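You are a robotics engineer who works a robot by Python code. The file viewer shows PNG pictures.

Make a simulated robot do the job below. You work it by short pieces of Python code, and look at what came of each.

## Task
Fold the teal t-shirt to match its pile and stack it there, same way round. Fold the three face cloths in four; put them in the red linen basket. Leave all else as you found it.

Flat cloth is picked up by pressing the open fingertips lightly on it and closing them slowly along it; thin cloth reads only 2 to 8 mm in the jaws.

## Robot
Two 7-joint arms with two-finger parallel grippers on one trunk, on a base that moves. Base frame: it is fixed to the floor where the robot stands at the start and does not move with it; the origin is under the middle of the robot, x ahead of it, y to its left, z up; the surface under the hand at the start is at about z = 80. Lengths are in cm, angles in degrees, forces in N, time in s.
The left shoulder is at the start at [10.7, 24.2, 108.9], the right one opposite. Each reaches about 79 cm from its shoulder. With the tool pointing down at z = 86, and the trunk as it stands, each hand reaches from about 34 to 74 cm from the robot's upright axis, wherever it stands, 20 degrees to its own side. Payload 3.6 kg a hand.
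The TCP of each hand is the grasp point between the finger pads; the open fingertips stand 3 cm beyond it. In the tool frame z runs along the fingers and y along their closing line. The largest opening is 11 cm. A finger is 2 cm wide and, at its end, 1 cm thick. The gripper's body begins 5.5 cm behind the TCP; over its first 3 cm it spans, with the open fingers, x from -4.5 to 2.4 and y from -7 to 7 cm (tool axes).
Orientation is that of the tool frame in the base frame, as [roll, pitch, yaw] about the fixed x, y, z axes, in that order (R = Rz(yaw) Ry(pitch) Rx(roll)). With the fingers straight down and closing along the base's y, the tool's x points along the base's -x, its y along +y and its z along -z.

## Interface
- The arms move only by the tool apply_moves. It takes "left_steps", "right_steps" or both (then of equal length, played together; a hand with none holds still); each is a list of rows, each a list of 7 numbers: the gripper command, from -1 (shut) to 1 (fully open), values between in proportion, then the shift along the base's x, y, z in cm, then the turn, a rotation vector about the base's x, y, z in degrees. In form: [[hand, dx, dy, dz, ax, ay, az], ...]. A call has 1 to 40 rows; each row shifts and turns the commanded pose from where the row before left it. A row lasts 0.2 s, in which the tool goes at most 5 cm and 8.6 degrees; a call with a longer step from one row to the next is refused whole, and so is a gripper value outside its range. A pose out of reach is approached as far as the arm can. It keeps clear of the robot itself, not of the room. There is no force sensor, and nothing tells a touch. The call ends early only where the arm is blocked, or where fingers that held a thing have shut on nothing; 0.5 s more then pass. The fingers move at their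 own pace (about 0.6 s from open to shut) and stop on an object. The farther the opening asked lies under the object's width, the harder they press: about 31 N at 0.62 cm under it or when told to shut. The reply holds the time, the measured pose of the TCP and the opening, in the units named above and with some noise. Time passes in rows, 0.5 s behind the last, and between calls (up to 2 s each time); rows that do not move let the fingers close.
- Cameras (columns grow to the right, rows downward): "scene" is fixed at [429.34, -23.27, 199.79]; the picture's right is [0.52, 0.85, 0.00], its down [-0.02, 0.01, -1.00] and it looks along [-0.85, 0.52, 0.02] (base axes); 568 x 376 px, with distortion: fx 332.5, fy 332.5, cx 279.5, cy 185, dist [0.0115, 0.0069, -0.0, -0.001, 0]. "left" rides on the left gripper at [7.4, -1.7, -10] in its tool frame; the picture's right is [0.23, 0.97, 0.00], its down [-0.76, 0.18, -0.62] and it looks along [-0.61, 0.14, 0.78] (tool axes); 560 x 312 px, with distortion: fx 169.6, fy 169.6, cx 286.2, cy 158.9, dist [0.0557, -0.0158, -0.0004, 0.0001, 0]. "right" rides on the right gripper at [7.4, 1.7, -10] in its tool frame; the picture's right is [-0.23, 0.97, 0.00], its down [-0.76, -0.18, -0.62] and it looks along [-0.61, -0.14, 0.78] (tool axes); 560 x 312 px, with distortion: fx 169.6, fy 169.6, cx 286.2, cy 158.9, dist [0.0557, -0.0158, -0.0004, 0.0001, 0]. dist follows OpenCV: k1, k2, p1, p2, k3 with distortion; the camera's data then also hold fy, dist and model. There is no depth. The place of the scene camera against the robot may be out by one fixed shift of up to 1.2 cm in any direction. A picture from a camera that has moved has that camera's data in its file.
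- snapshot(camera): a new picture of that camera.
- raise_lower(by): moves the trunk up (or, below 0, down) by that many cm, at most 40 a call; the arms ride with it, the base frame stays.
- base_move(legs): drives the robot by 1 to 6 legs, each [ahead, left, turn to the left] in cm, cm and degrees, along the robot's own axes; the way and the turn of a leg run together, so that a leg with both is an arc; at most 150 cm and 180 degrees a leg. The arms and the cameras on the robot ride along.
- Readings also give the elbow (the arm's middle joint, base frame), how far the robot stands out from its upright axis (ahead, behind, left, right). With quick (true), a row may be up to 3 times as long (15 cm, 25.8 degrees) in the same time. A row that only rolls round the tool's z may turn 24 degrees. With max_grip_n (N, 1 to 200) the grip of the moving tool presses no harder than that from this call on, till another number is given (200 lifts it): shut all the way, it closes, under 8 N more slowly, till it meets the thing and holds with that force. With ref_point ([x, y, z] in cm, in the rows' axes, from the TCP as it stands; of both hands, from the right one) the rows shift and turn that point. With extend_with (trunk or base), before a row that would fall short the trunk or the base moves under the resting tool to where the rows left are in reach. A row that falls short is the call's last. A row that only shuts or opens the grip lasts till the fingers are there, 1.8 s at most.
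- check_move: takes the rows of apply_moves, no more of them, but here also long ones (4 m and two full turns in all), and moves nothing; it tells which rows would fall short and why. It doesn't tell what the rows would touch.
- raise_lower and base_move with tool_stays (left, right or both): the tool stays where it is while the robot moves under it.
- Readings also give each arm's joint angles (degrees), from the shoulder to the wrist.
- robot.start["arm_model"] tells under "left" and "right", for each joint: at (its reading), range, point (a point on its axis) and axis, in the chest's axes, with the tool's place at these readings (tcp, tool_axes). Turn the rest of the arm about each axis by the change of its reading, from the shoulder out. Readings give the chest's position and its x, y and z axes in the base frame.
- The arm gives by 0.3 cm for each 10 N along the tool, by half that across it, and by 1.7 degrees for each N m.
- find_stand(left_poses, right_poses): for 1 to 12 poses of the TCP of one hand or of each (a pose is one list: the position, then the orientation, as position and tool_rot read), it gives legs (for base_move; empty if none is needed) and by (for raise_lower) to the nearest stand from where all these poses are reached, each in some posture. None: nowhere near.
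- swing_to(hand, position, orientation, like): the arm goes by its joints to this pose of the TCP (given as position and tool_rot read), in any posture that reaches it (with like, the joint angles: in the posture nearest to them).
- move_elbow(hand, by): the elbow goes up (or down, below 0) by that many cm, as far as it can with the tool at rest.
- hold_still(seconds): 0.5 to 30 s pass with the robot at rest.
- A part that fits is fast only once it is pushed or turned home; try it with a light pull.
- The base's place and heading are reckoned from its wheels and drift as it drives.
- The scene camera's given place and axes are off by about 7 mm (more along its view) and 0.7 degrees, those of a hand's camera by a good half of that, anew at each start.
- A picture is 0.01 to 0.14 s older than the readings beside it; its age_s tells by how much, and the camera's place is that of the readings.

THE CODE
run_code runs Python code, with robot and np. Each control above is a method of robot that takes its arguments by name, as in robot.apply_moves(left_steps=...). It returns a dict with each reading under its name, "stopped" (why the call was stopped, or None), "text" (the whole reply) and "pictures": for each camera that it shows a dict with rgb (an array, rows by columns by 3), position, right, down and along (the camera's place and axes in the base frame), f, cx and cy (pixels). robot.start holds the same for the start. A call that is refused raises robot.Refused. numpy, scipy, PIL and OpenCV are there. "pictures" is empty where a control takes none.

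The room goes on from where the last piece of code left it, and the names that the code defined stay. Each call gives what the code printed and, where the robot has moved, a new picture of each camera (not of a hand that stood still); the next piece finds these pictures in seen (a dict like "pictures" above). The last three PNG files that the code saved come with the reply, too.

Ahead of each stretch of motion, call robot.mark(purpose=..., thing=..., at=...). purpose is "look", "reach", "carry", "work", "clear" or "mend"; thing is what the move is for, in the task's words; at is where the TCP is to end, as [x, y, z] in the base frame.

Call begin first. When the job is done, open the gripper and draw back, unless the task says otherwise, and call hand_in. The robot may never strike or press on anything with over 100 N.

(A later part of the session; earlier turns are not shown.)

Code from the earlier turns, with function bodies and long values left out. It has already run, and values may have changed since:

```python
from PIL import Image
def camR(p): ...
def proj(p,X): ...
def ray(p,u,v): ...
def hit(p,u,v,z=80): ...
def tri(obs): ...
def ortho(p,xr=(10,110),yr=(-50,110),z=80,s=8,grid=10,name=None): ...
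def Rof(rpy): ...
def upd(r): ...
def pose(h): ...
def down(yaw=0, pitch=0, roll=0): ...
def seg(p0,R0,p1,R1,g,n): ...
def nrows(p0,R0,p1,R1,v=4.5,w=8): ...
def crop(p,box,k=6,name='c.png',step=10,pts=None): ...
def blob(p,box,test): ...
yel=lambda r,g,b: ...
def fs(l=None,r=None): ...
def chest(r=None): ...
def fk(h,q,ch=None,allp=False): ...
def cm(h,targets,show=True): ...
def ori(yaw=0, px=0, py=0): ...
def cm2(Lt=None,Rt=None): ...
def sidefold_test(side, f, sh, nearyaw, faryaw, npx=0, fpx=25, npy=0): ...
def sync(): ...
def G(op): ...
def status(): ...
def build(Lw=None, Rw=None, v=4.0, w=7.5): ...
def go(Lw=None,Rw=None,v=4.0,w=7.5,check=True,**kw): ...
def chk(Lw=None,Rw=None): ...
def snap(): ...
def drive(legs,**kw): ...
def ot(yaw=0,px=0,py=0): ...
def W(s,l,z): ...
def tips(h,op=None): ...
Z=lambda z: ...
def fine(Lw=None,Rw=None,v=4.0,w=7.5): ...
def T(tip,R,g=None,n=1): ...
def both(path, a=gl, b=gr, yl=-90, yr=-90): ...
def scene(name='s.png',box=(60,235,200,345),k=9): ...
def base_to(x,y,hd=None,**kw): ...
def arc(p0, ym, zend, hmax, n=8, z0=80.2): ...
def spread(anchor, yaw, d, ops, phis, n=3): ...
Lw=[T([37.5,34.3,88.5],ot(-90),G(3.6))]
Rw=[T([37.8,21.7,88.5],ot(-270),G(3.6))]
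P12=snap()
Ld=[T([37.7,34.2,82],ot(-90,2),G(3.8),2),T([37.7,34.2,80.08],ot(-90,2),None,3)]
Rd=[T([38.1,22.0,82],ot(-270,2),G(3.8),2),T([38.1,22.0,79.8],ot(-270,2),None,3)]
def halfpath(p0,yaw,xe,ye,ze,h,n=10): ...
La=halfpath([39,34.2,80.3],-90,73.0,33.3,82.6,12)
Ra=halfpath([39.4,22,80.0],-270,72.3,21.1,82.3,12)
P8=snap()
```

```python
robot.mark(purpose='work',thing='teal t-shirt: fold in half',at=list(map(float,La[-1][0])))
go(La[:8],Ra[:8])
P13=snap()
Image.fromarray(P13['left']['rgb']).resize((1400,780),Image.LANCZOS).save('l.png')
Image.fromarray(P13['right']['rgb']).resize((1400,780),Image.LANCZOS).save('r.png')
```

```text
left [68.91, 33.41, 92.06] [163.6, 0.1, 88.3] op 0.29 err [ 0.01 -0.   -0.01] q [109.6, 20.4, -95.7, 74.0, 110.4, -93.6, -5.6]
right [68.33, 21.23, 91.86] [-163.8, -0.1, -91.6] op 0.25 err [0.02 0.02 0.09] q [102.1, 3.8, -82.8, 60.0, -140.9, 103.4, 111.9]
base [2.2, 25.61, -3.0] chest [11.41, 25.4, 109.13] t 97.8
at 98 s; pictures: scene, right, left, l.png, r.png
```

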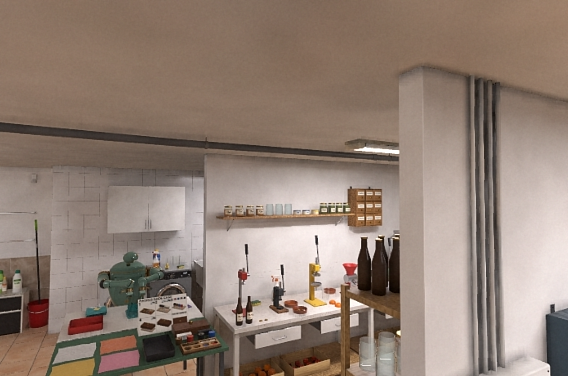

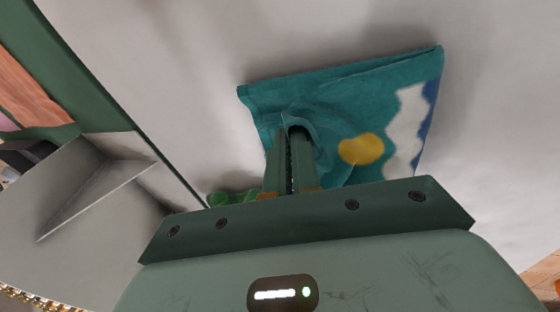

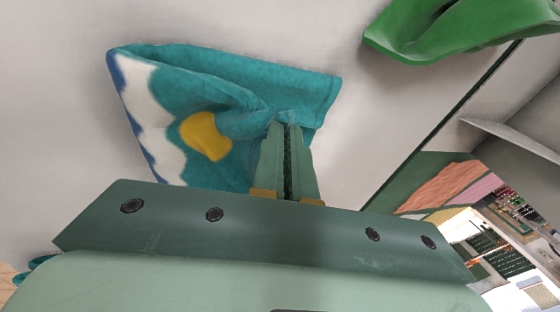

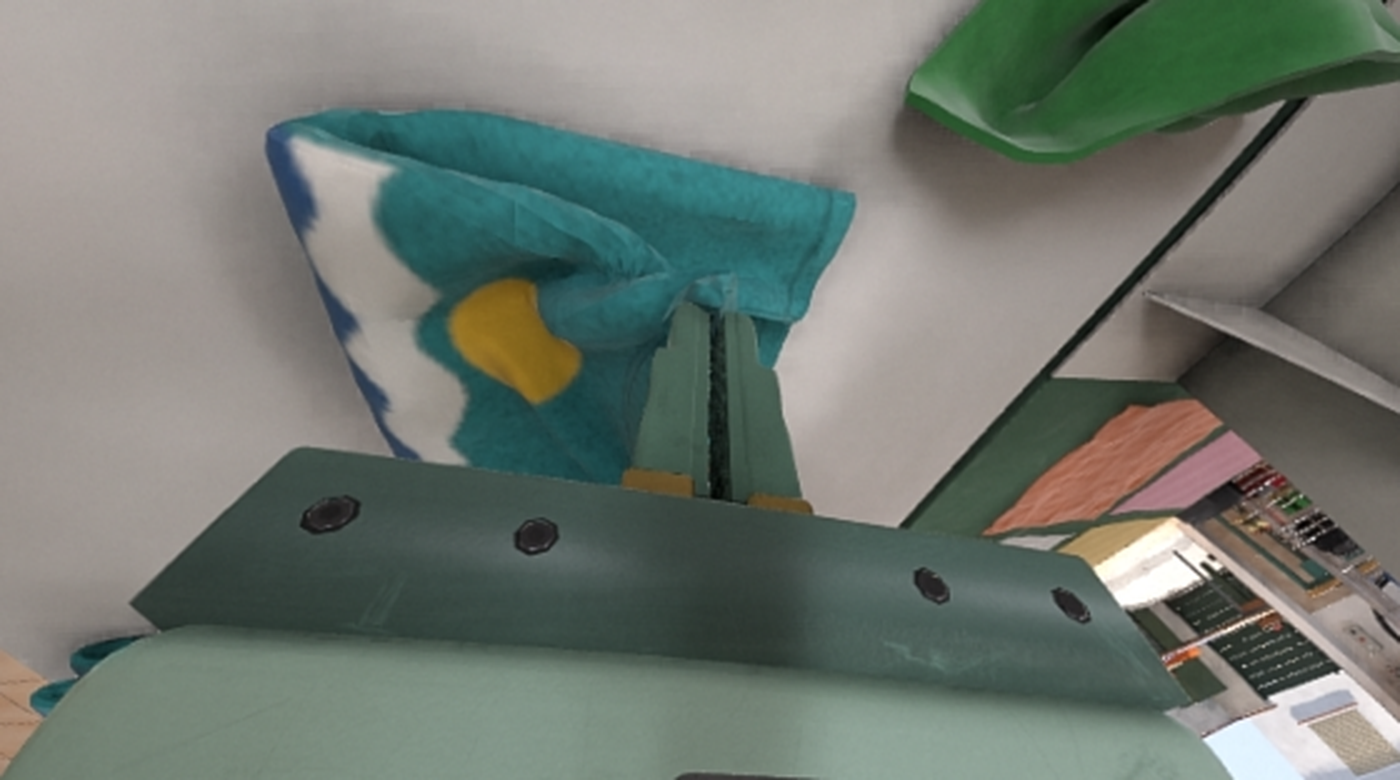

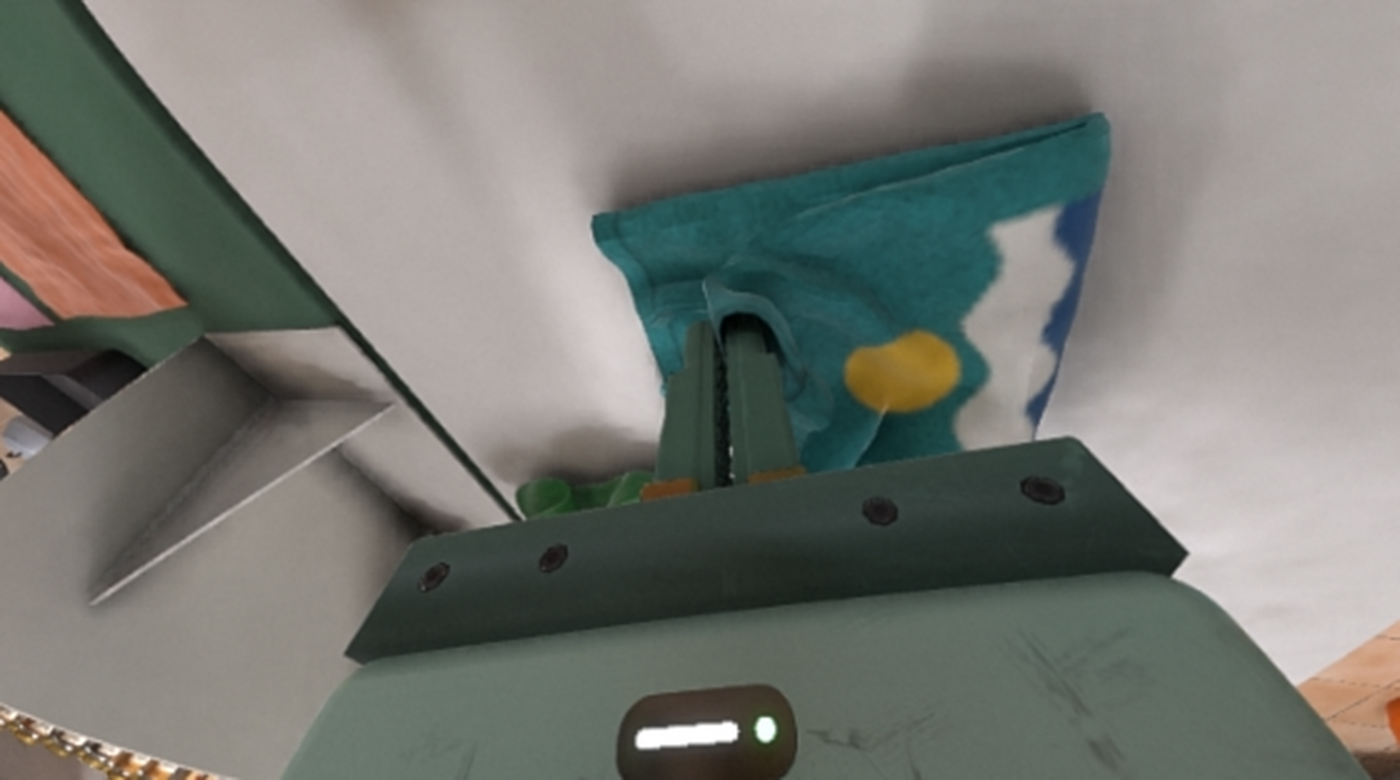

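```python
ortho(P13['left'],xr=(48,85),yr=(10,45),z=81,s=25,grid=5,name='l.png');ortho(P13['right'],xr=(48,85),yr=(10,45),z=81,s=25,grid=5,name='r.png')
```

```text
at 98 s; pictures: l.png, r.png
```

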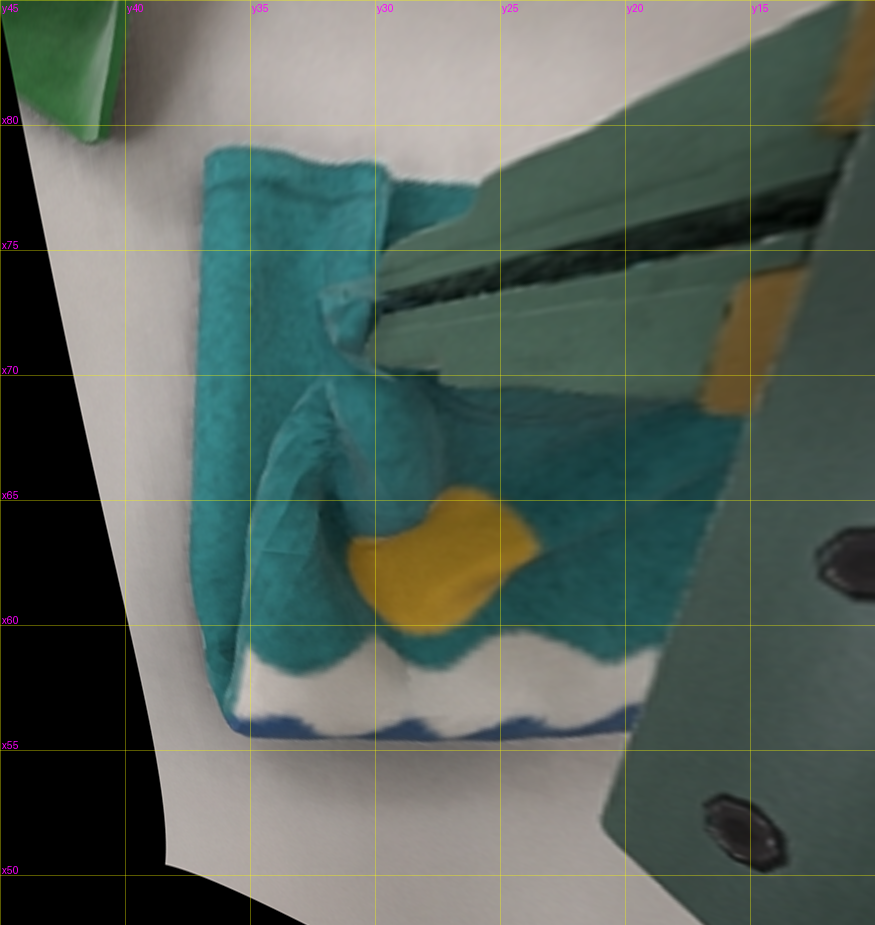

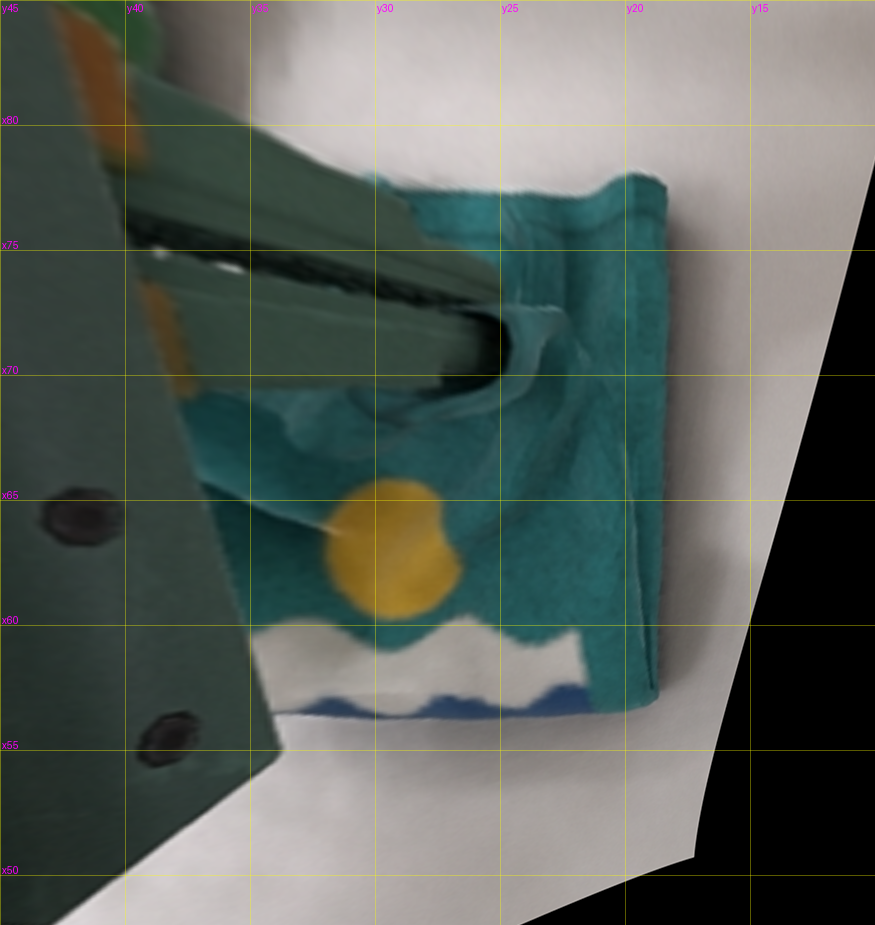

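```python
go([T([72.3,33.6,86.0],ot(-90,17),None,2),T([73.4,33.7,82.6],ot(-90,15),None,3)],[T([71.8,21.2,85.7],ot(-270,17),None,2),T([73.0,21.2,82.3],ot(-270,15),None,3)])
P13=snap()
ortho(P13['left'],xr=(48,85),yr=(10,45),z=81.5,s=25,grid=5,name='l.png');ortho(P13['right'],xr=(48,85),yr=(10,45),z=81.5,s=25,grid=5,name='r.png')
```

```text
left [72.62, 33.7, 85.48] [165.1, 0.2, 88.1] op 0.29 err [-0.   -0.02 -0.02] q [101.1, 14.2, -94.1, 57.1, 105.0, -87.4, -18.1]
right [72.26, 21.15, 85.27] [-165.0, -0.1, -91.5] op 0.25 err [ 0.04 -0.07  0.07] q [96.4, -6.9, -81.7, 34.1, -139.2, 92.2, 102.7]
base [2.2, 25.6, -3.0] chest [11.4, 25.39, 109.14] t 99.7
at 100 s; pictures: scene, right, left, l.png, r.png
```

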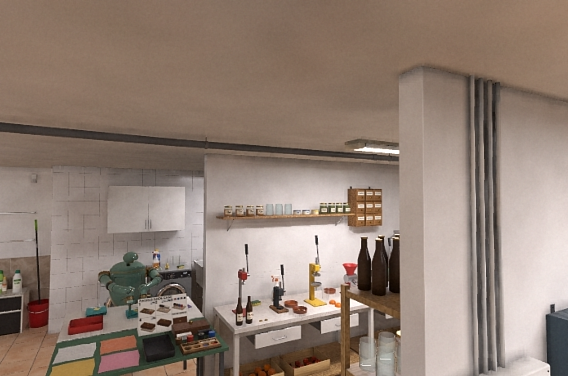

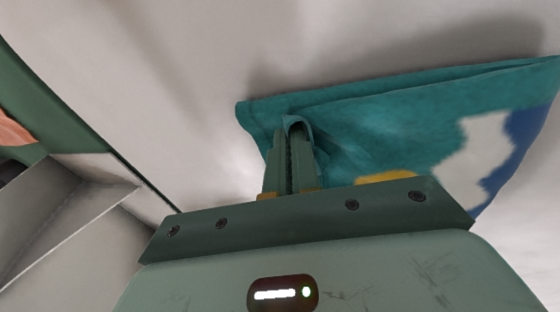

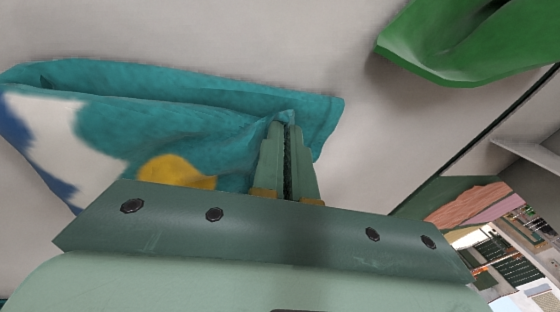

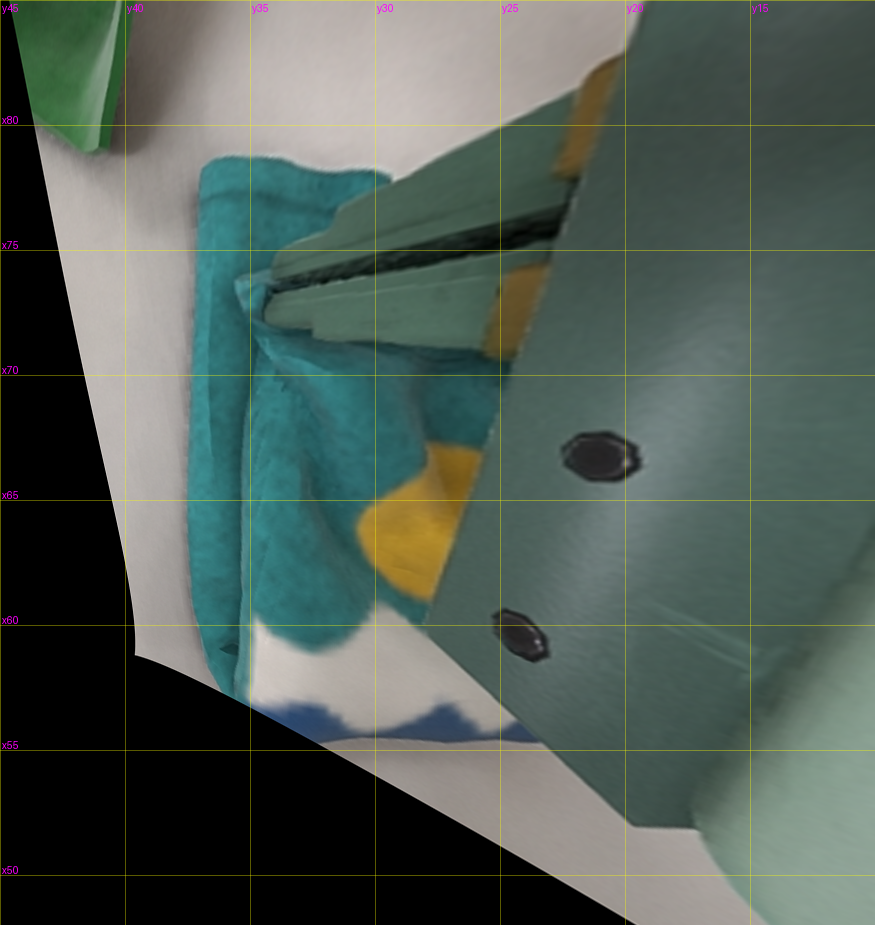

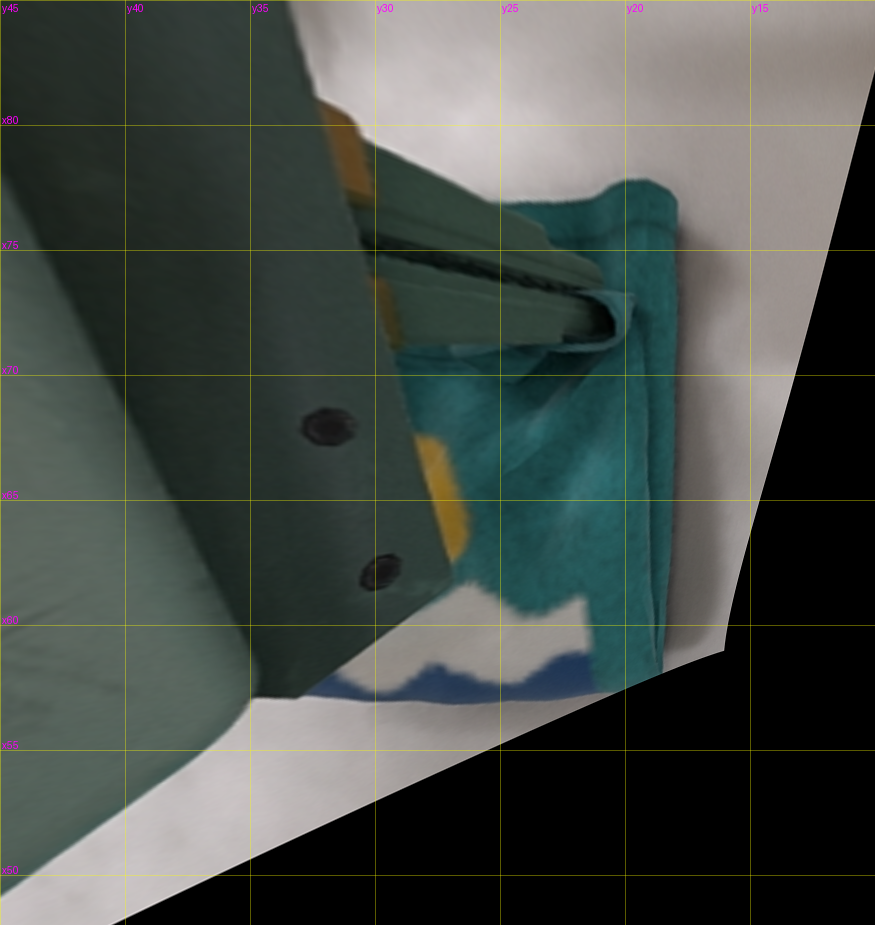

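```python
robot.mark(purpose='clear',thing='teal t-shirt',at=[66,36,95])
Lw=[T([74.6,34.0,82.2],ot(-90,16),None,2),T([75.7,34.0,82.5],ot(-90,20),G(2.6),3),T([75.5,34.0,87],ot(-90,22),G(3),3),T([67,35,92],ot(-90,8),G(3))]
Rw=[T([73.5,21.0,81.9],ot(-270,18),None,2),T([74.6,21.0,82.2],ot(-270,23),G(2.6),3),T([74.2,21.0,86.7],ot(-270,25),G(3),3),T([67,20,92],ot(-270,8),G(3))]
go(Lw,Rw)
P13=snap()
ortho(P13['left'],xr=(48,85),yr=(10,45),z=82,s=25,grid=5,name='l.png');ortho(P13['right'],xr=(48,85),yr=(10,45),z=82,s=25,grid=5,name='r.png')
```

```text
left [66.66, 34.98, 94.91] [172.0, -0.1, 88.1] op 2.84 err [ 0.08 -0.03 -0.06] q [112.7, 21.9, -94.6, 73.3, 124.1, -103.9, -4.9]
right [66.54, 20.04, 95.01] [-171.9, 0.0, -91.8] op 2.88 err [-0.04  0.03  0.04] q [107.0, 4.3, -84.0, 57.4, -133.8, 111.9, 105.0]
base [2.2, 25.6, -3.0] chest [11.41, 25.39, 109.18] t 102.3
at 102 s; pictures: scene, right, left, l.png, r.png
```

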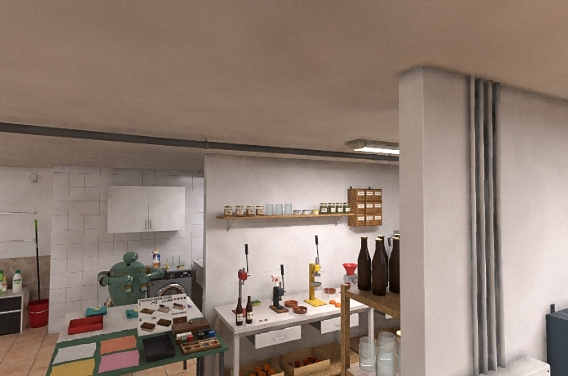

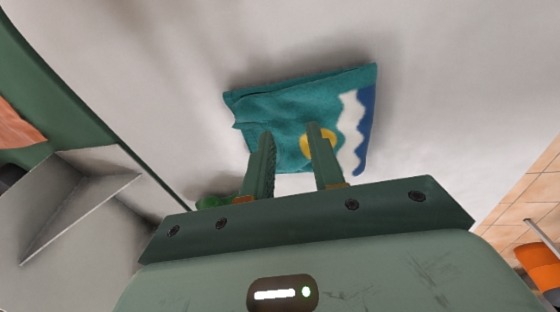

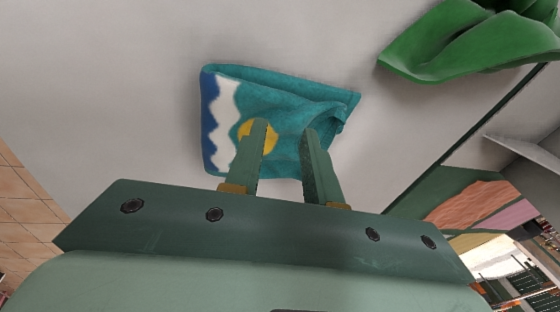

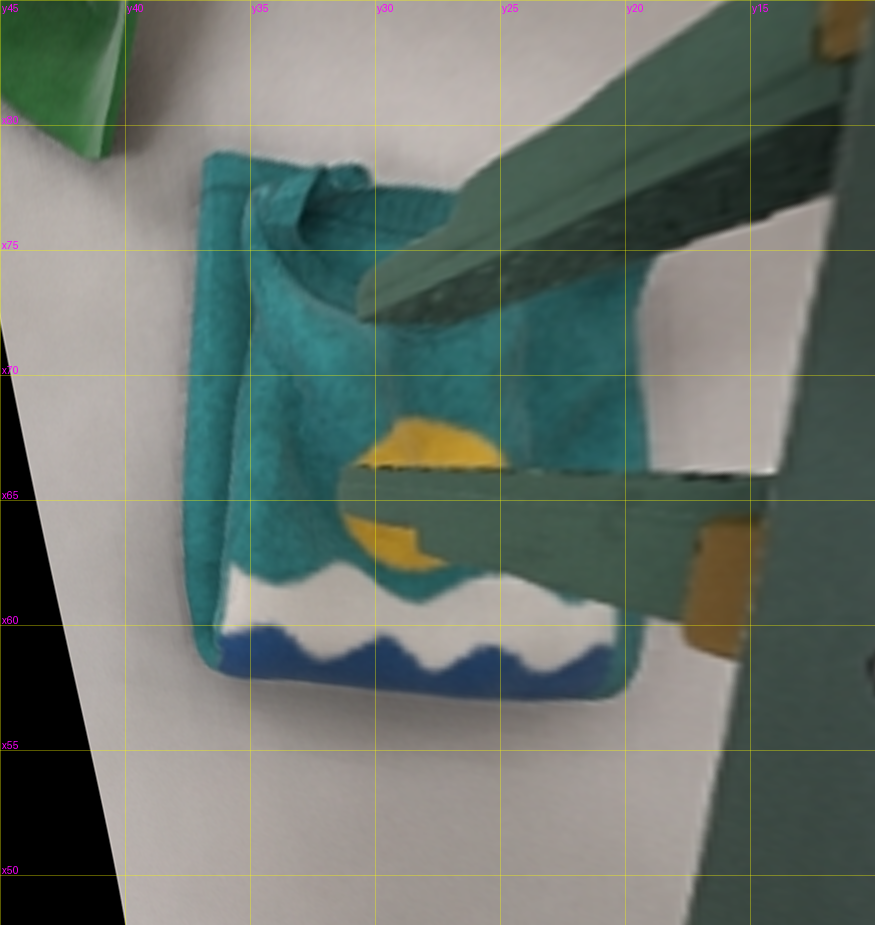

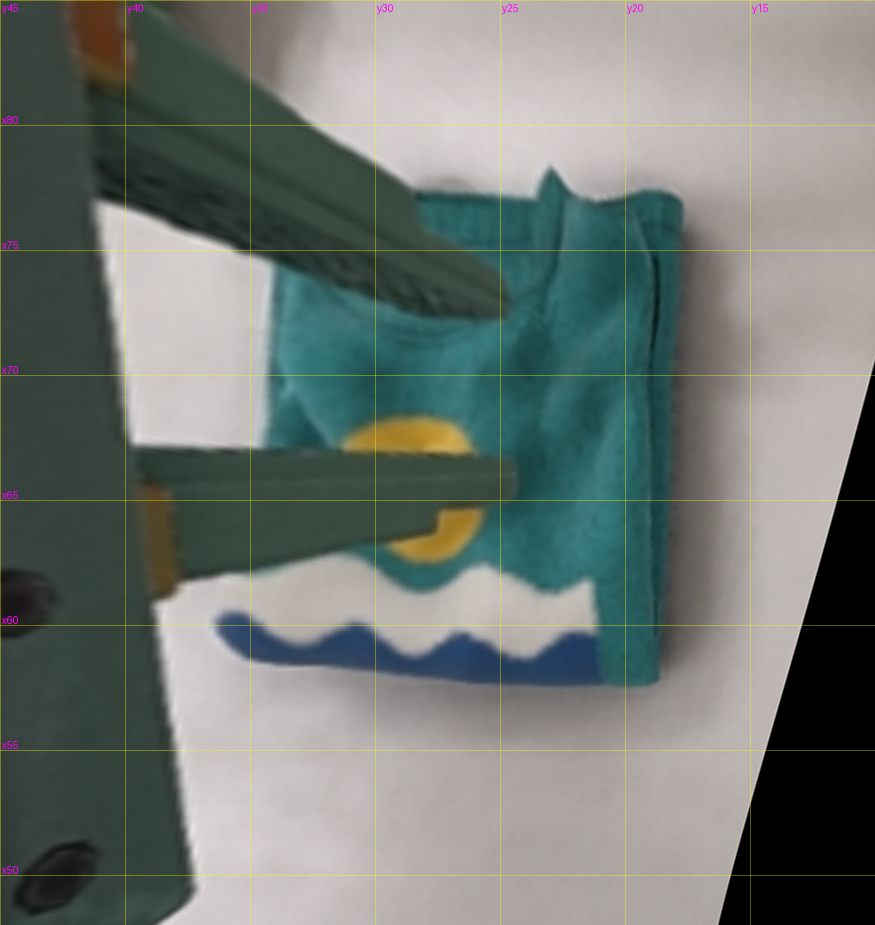

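```python
robot.mark(purpose='reach',thing='folded teal t-shirt',at=[60.2,33,83.5])
Ld=[T([60.1,33,85],ot(-90,6),G(4.6),2),T([60.1,33,80.5],ot(-90,6),None,4)]
Rd=[T([59.5,22,85],ot(-270,6),G(4.6),2),T([59.5,22,80.2],ot(-270,6),None,4)]
go(Ld,Rd)
P8=snap()
crop(P8['left'],(200,60,380,190),k=6,name='l.png');crop(P8['right'],(200,60,380,190),k=6,name='r.png')
```

```text
left [59.74, 32.94, 83.62] [173.7, 0.1, 88.1] op 4.64 err [-0.05 -0.07  0.14] q [103.5, 24.9, -100.3, 90.3, 110.7, -91.8, 5.2]
right [59.1, 22.01, 83.36] [-173.8, -0.2, -91.7] op 4.57 err [-0.09  0.    0.18] q [93.2, 9.7, -86.2, 78.6, -140.4, 106.0, 123.8]
base [2.2, 25.61, -3.0] chest [11.34, 25.37, 109.2] t 104.2
at 104 s; pictures: scene, right, left, l.png, r.png
```

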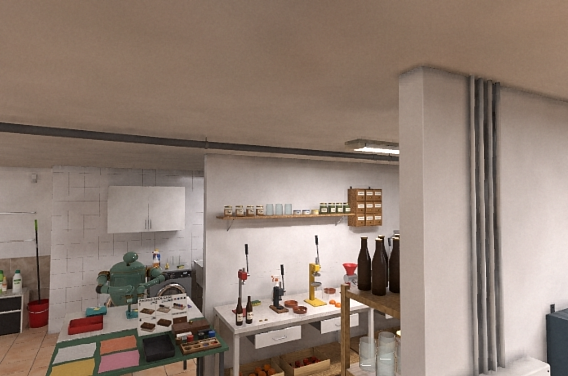

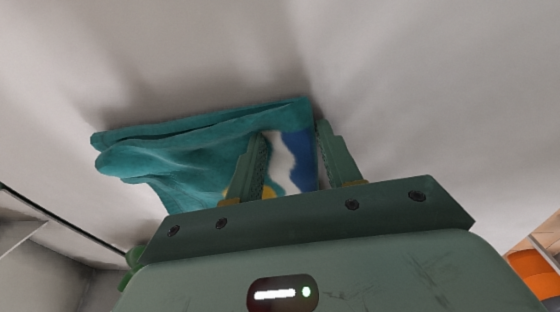

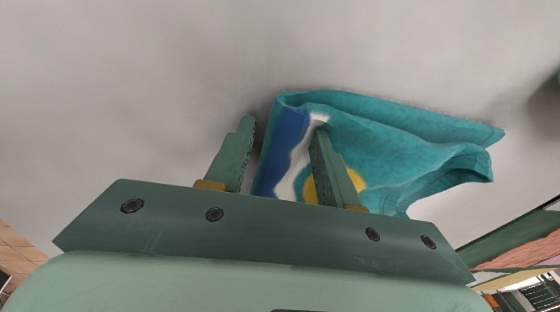

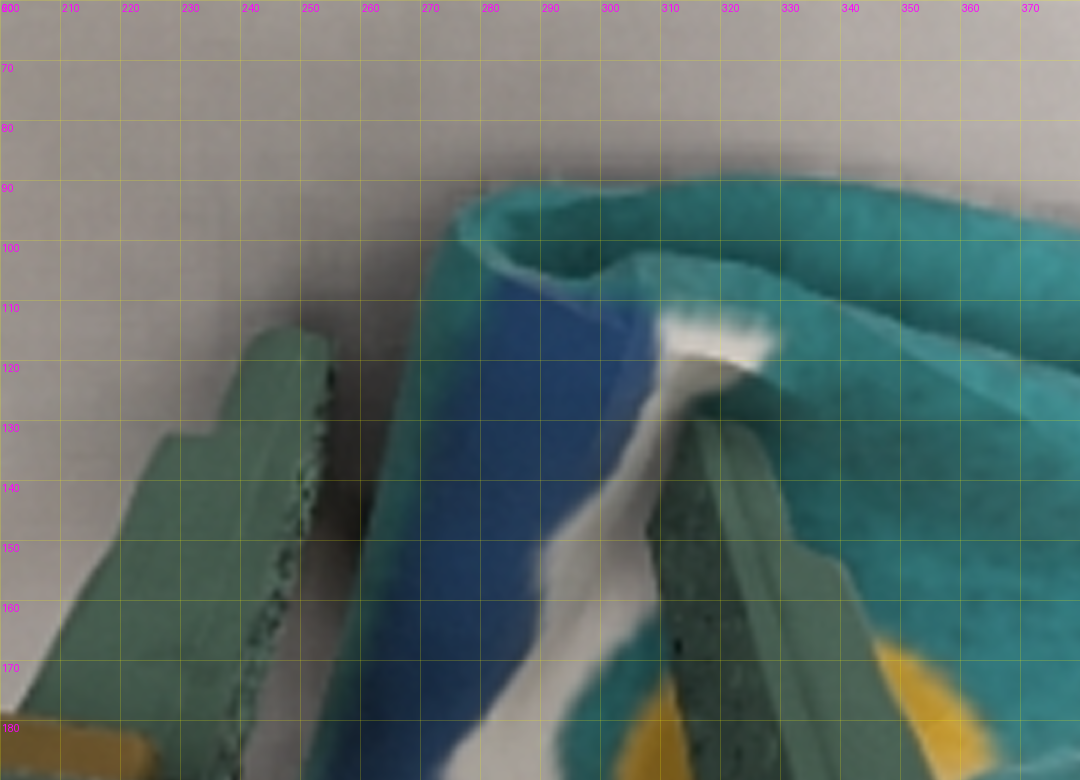

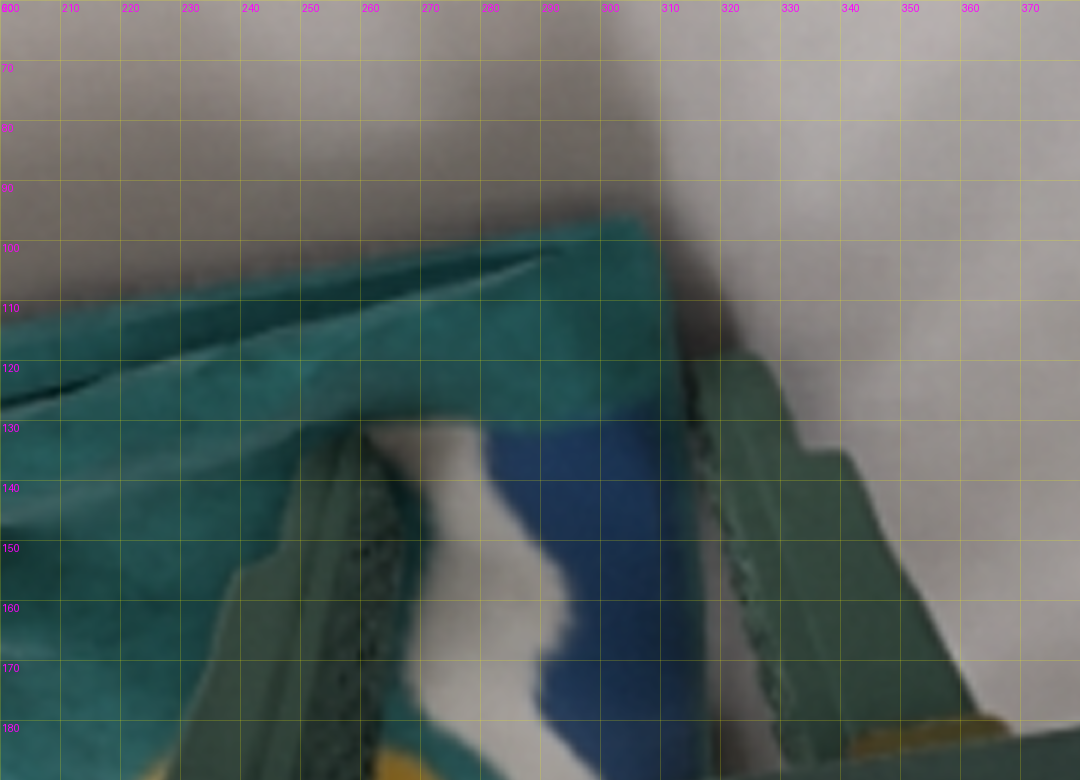

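```python
go([T([61.0,33,80.4],ot(-90,6),-1,11),T([61.0,33,80.4],ot(-90,6),-1,1)],[T([60.4,22,80.12],ot(-270,6),-1,11),T([60.4,22,80.12],ot(-270,6),-1,1)])
P8=snap()
crop(P8['left'],(200,60,380,190),k=6,name='l.png');crop(P8['right'],(200,60,380,190),k=6,name='r.png')
```

```text
left [60.55, 32.89, 83.71] [173.9, 0.0, 88.1] op 0.79 err [-0.14 -0.12  0.33] q [103.3, 24.0, -99.8, 87.5, 111.4, -92.2, 3.5]
right [59.86, 22.01, 83.42] [-173.9, 0.2, -91.5] op 0.65 err [-0.23  0.    0.32] q [93.3, 9.1, -85.9, 76.2, -139.7, 105.2, 122.2]
base [2.2, 25.61, -3.0] chest [11.28, 25.38, 109.21] t 108.8
at 109 s; pictures: scene, right, left, l.png, r.png
```

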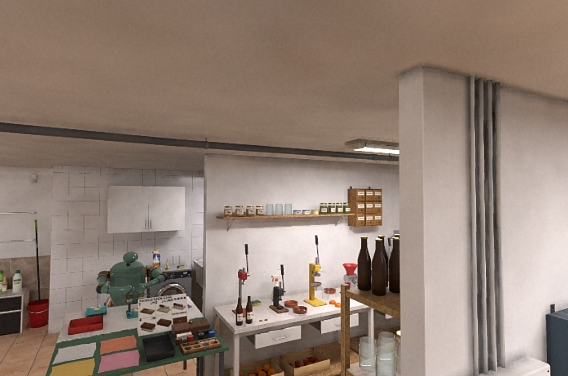

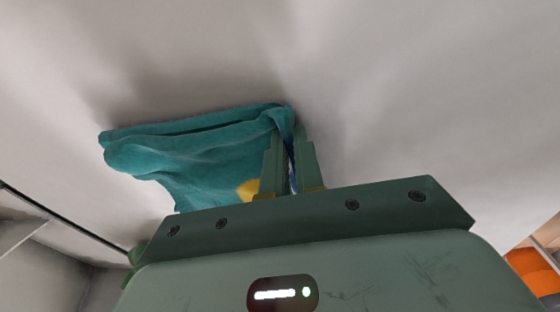

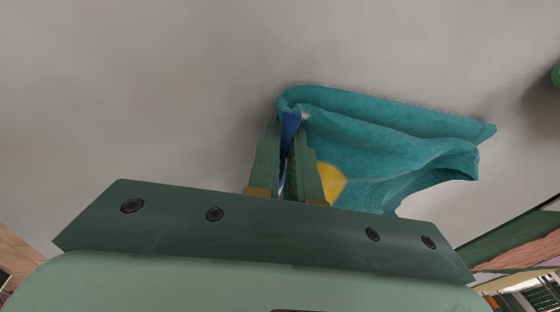

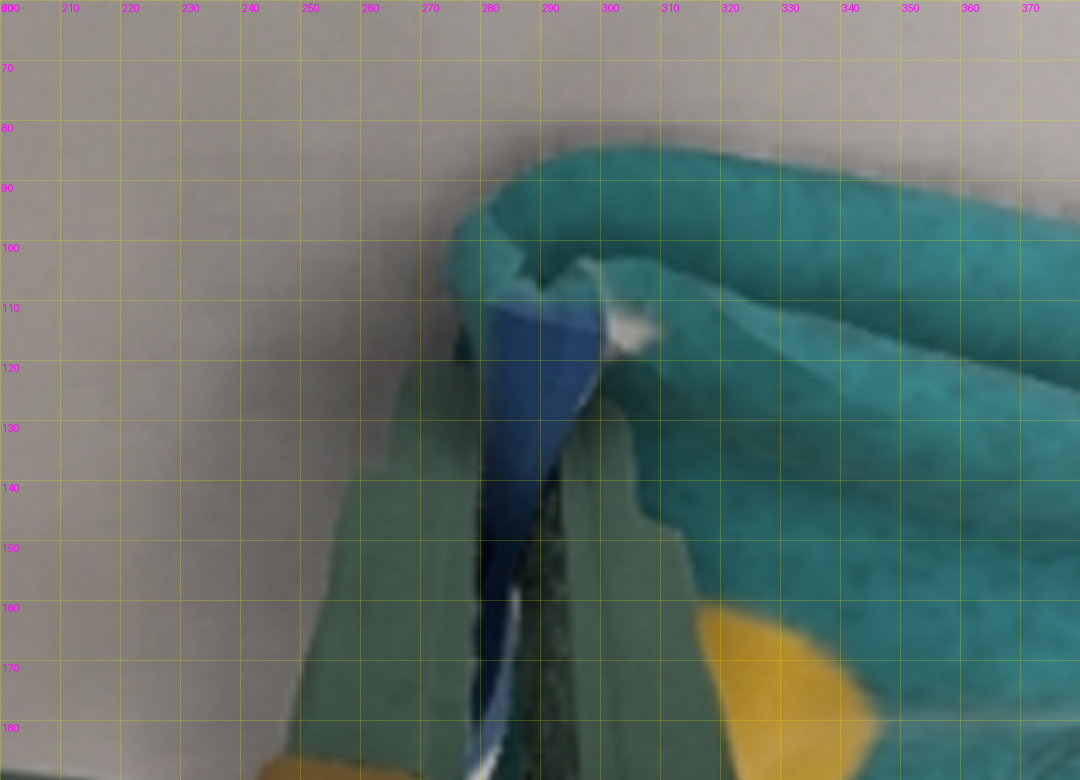

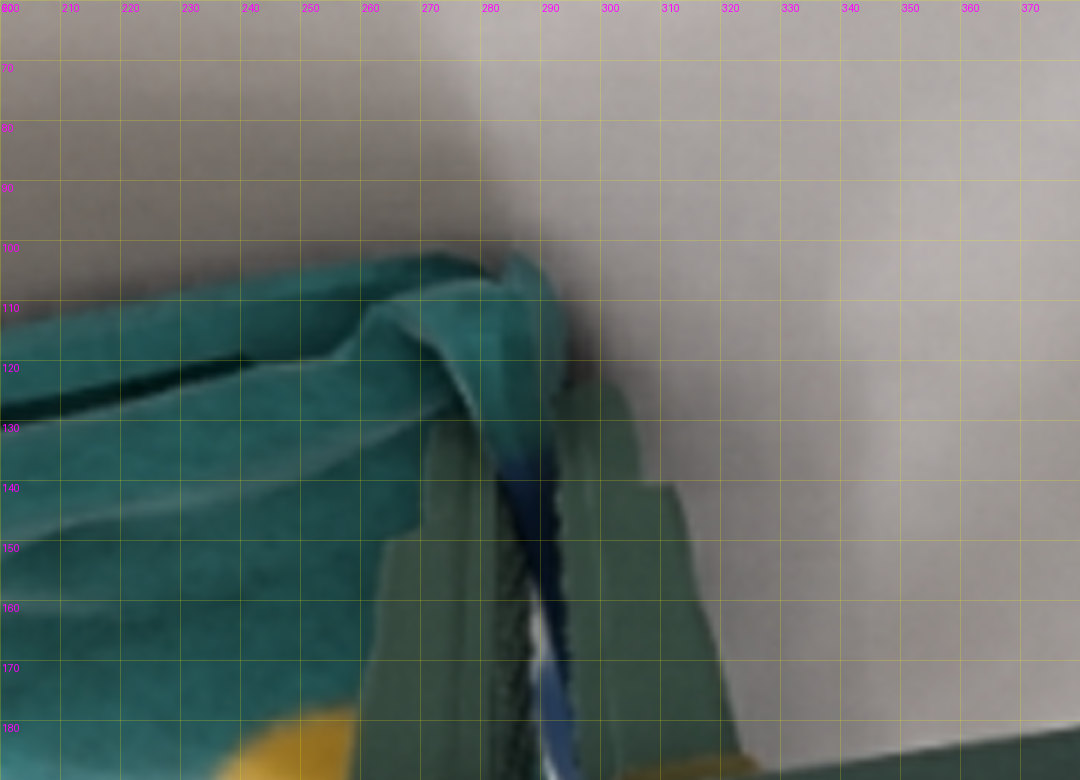

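```python
robot.mark(purpose='carry',thing='folded teal t-shirt to its pile',at=[55,-6.6,108])
gl2=np.array([61.0,33,0]);gr2=np.array([60.4,22,0])
def b2(path): return both(path,gl2,gr2,-90,-270)
Lw,Rw=b2([(0.7,0,84,8,0,None,2),(2,0,93,12,0),(0,-2,102,14,0),(-4,-5,106,14,0,None,3)])
go(Lw,Rw,v=2.6)
base_to(1.5,-3.2)
P14=snap()
ortho(P14['left'],xr=(25,70),yr=(-30,15),z=83.6,s=20,grid=5,name='l.png');ortho(P14['right'],xr=(25,70),yr=(-30,15),z=83.6,s=20,grid=5,name='r.png')
sc=scene()
```

```text
left [55.98, 28.2, 109.14] [166.3, -0.2, 88.2] op 0.76 err [ 0.01 -0.08 -0.02] q [134.2, 18.6, -94.6, 90.2, 141.3, -111.0, 18.2]
right [55.32, 17.29, 108.95] [-166.0, -0.2, -91.6] op 0.65 err [-0.05  0.01  0.04] q [123.0, 19.5, -80.0, 91.8, -129.8, 126.5, 116.9]
base [2.21, 25.61, -3.0] chest [11.37, 25.36, 109.18] t 112.1
left [55.01, -0.75, 109.16] [166.3, -0.2, 88.3] op 0.76 err [0. 0. 0.] q [134.2, 18.7, -94.6, 90.3, 141.4, -111.0, 18.3]
right [54.43, -11.71, 108.96] [-166.1, 0.0, -91.4] op 0.65 err [0. 0. 0.] q [123.0, 19.6, -79.9, 91.8, -129.7, 126.5, 116.9]
base [1.74, -3.47, -2.9] chest [10.47, -3.74, 109.18] t 114.5
at 115 s; pictures: scene, right, left, l.png, r.png, s.png
```

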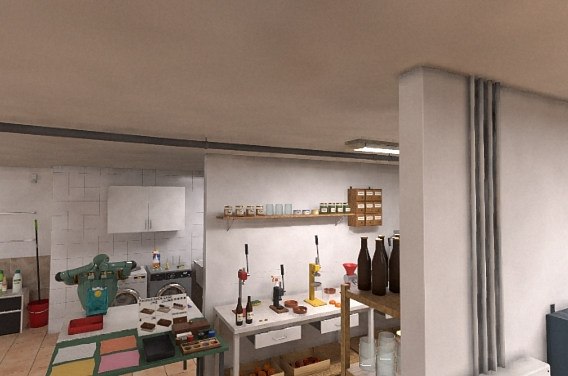

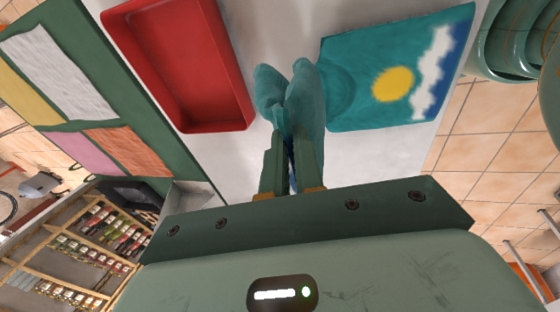

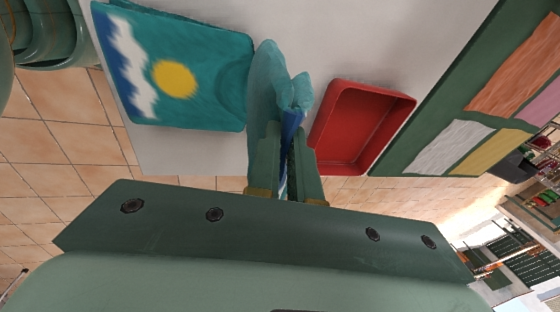

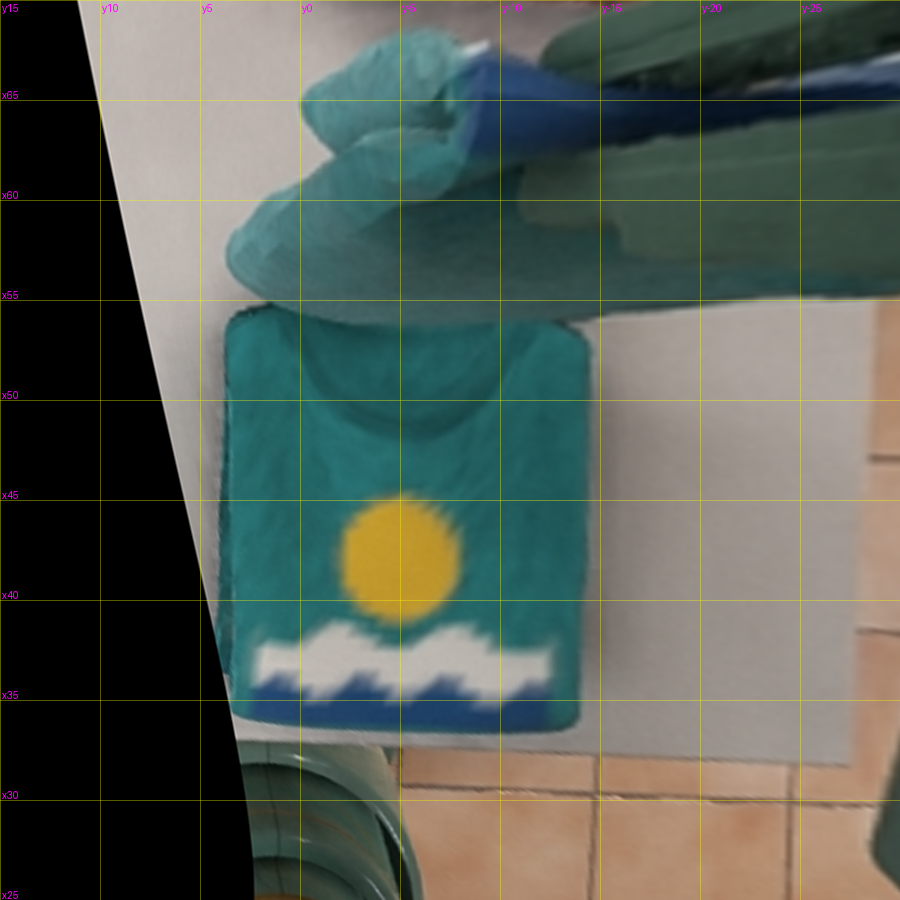

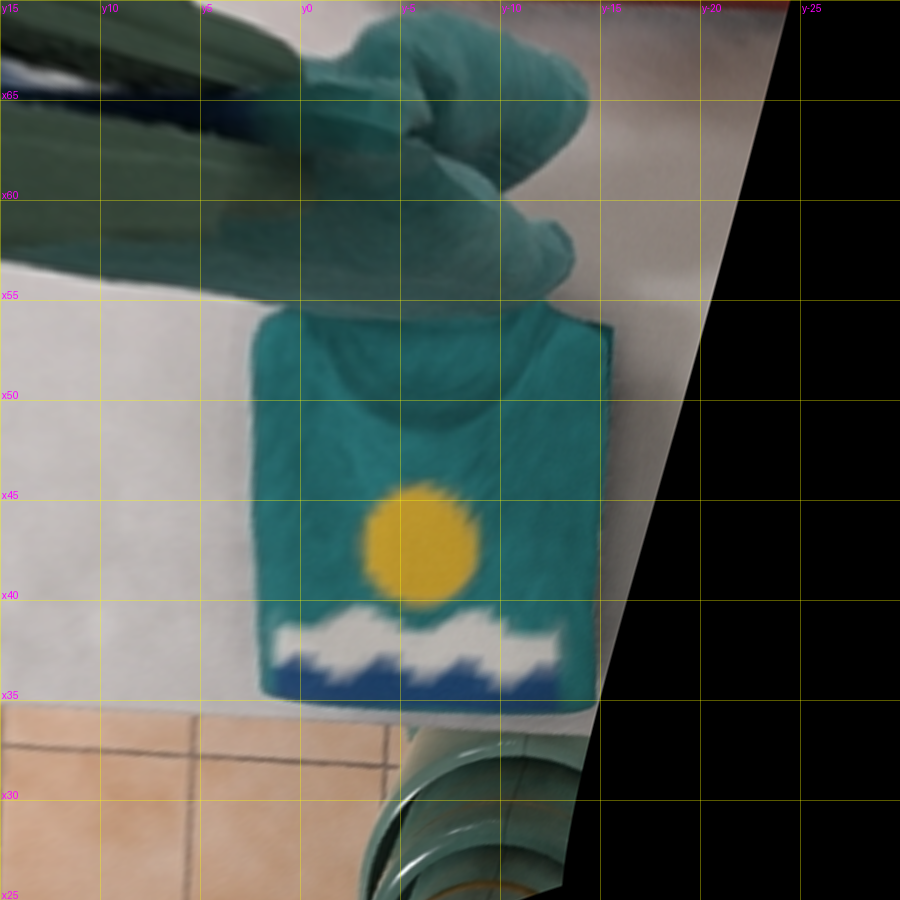

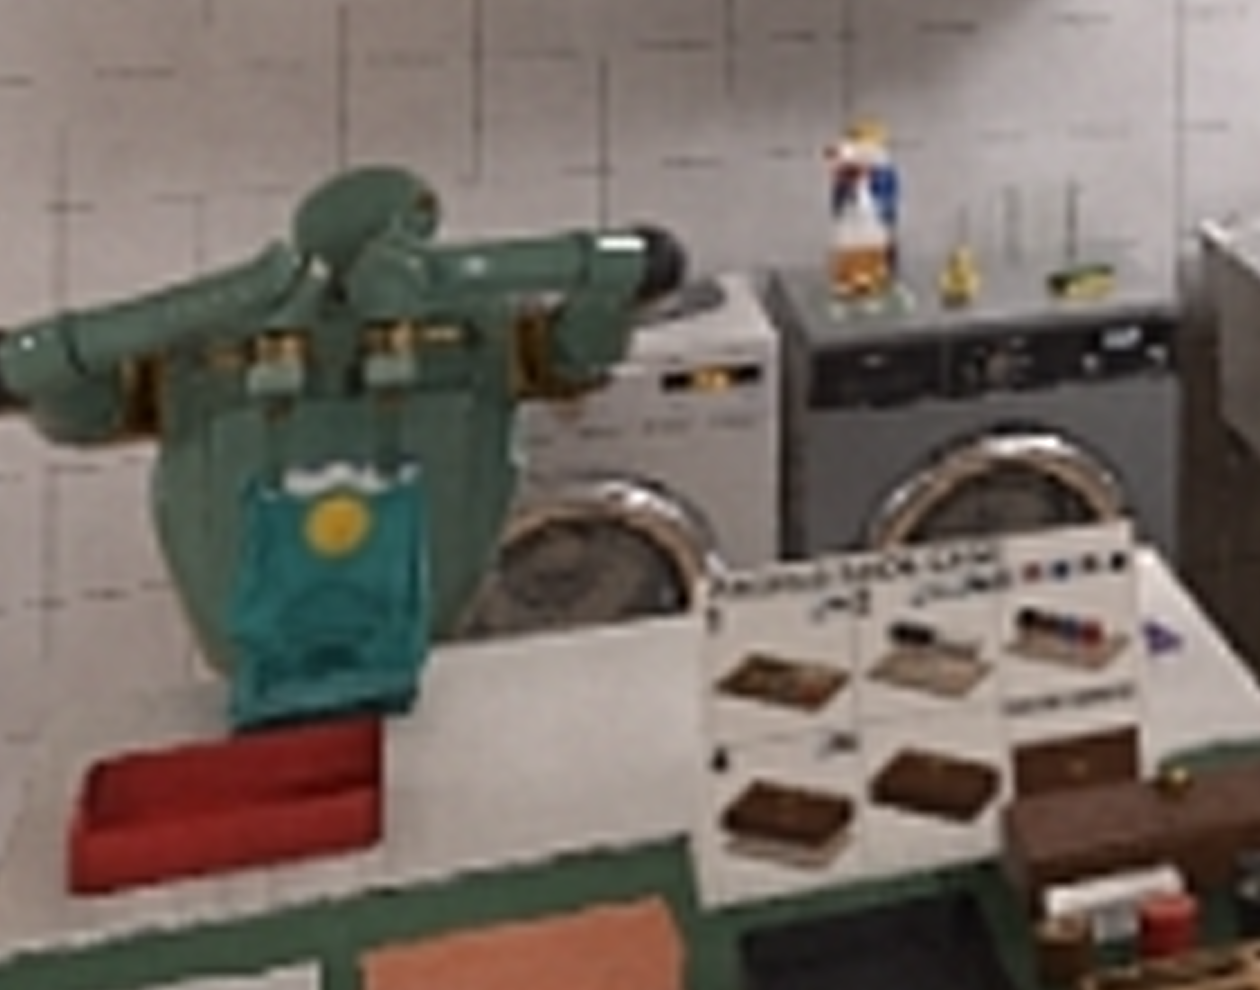

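```python
gl2=np.array([56.3,-0.75,0]);gr2=np.array([55.7,-11.75,0])
path=[(0.3,0.1,104,14,0,None,2),(-1.5,0.15,101,16,0),(-8,0.2,94.5,18,0),(-15,0.2,87.8,20,0),(-18.6,0.2,85.4,20,0,None,3)]
Lw,Rw=b2(path);print(fine(Lw,Rw,2))
robot.mark(purpose='carry',thing='folded teal t-shirt onto its pile',at=list(map(float,Lw[-1][0])))
go(Lw,Rw,v=2)
P14=snap()
ortho(P14['left'],xr=(25,70),yr=(-25,15),z=84.5,s=20,grid=5,name='l.png');ortho(P14['right'],xr=(25,70),yr=(-25,15),z=84.5,s=20,grid=5,name='r.png')
sc=scene(box=(60,285,130,340),k=16)
```

```text
every row is in reach
left [36.64, 0.72, 88.42] [160.2, 0.2, 88.2] op 0.76 err [-0.08  0.07 -0.05] q [121.7, 15.0, -109.3, 140.9, 101.7, -95.1, 67.7]
right [36.03, -10.21, 88.21] [-160.2, 0.0, -91.5] op 0.65 err [-0.09  0.14 -0.01] q [99.1, 18.5, -93.0, 140.5, -158.0, 125.7, 164.7]
base [1.74, -3.48, -2.9] chest [10.43, -3.69, 109.34] t 118.8
at 119 s; pictures: scene, right, left, l.png, r.png, s.png
```

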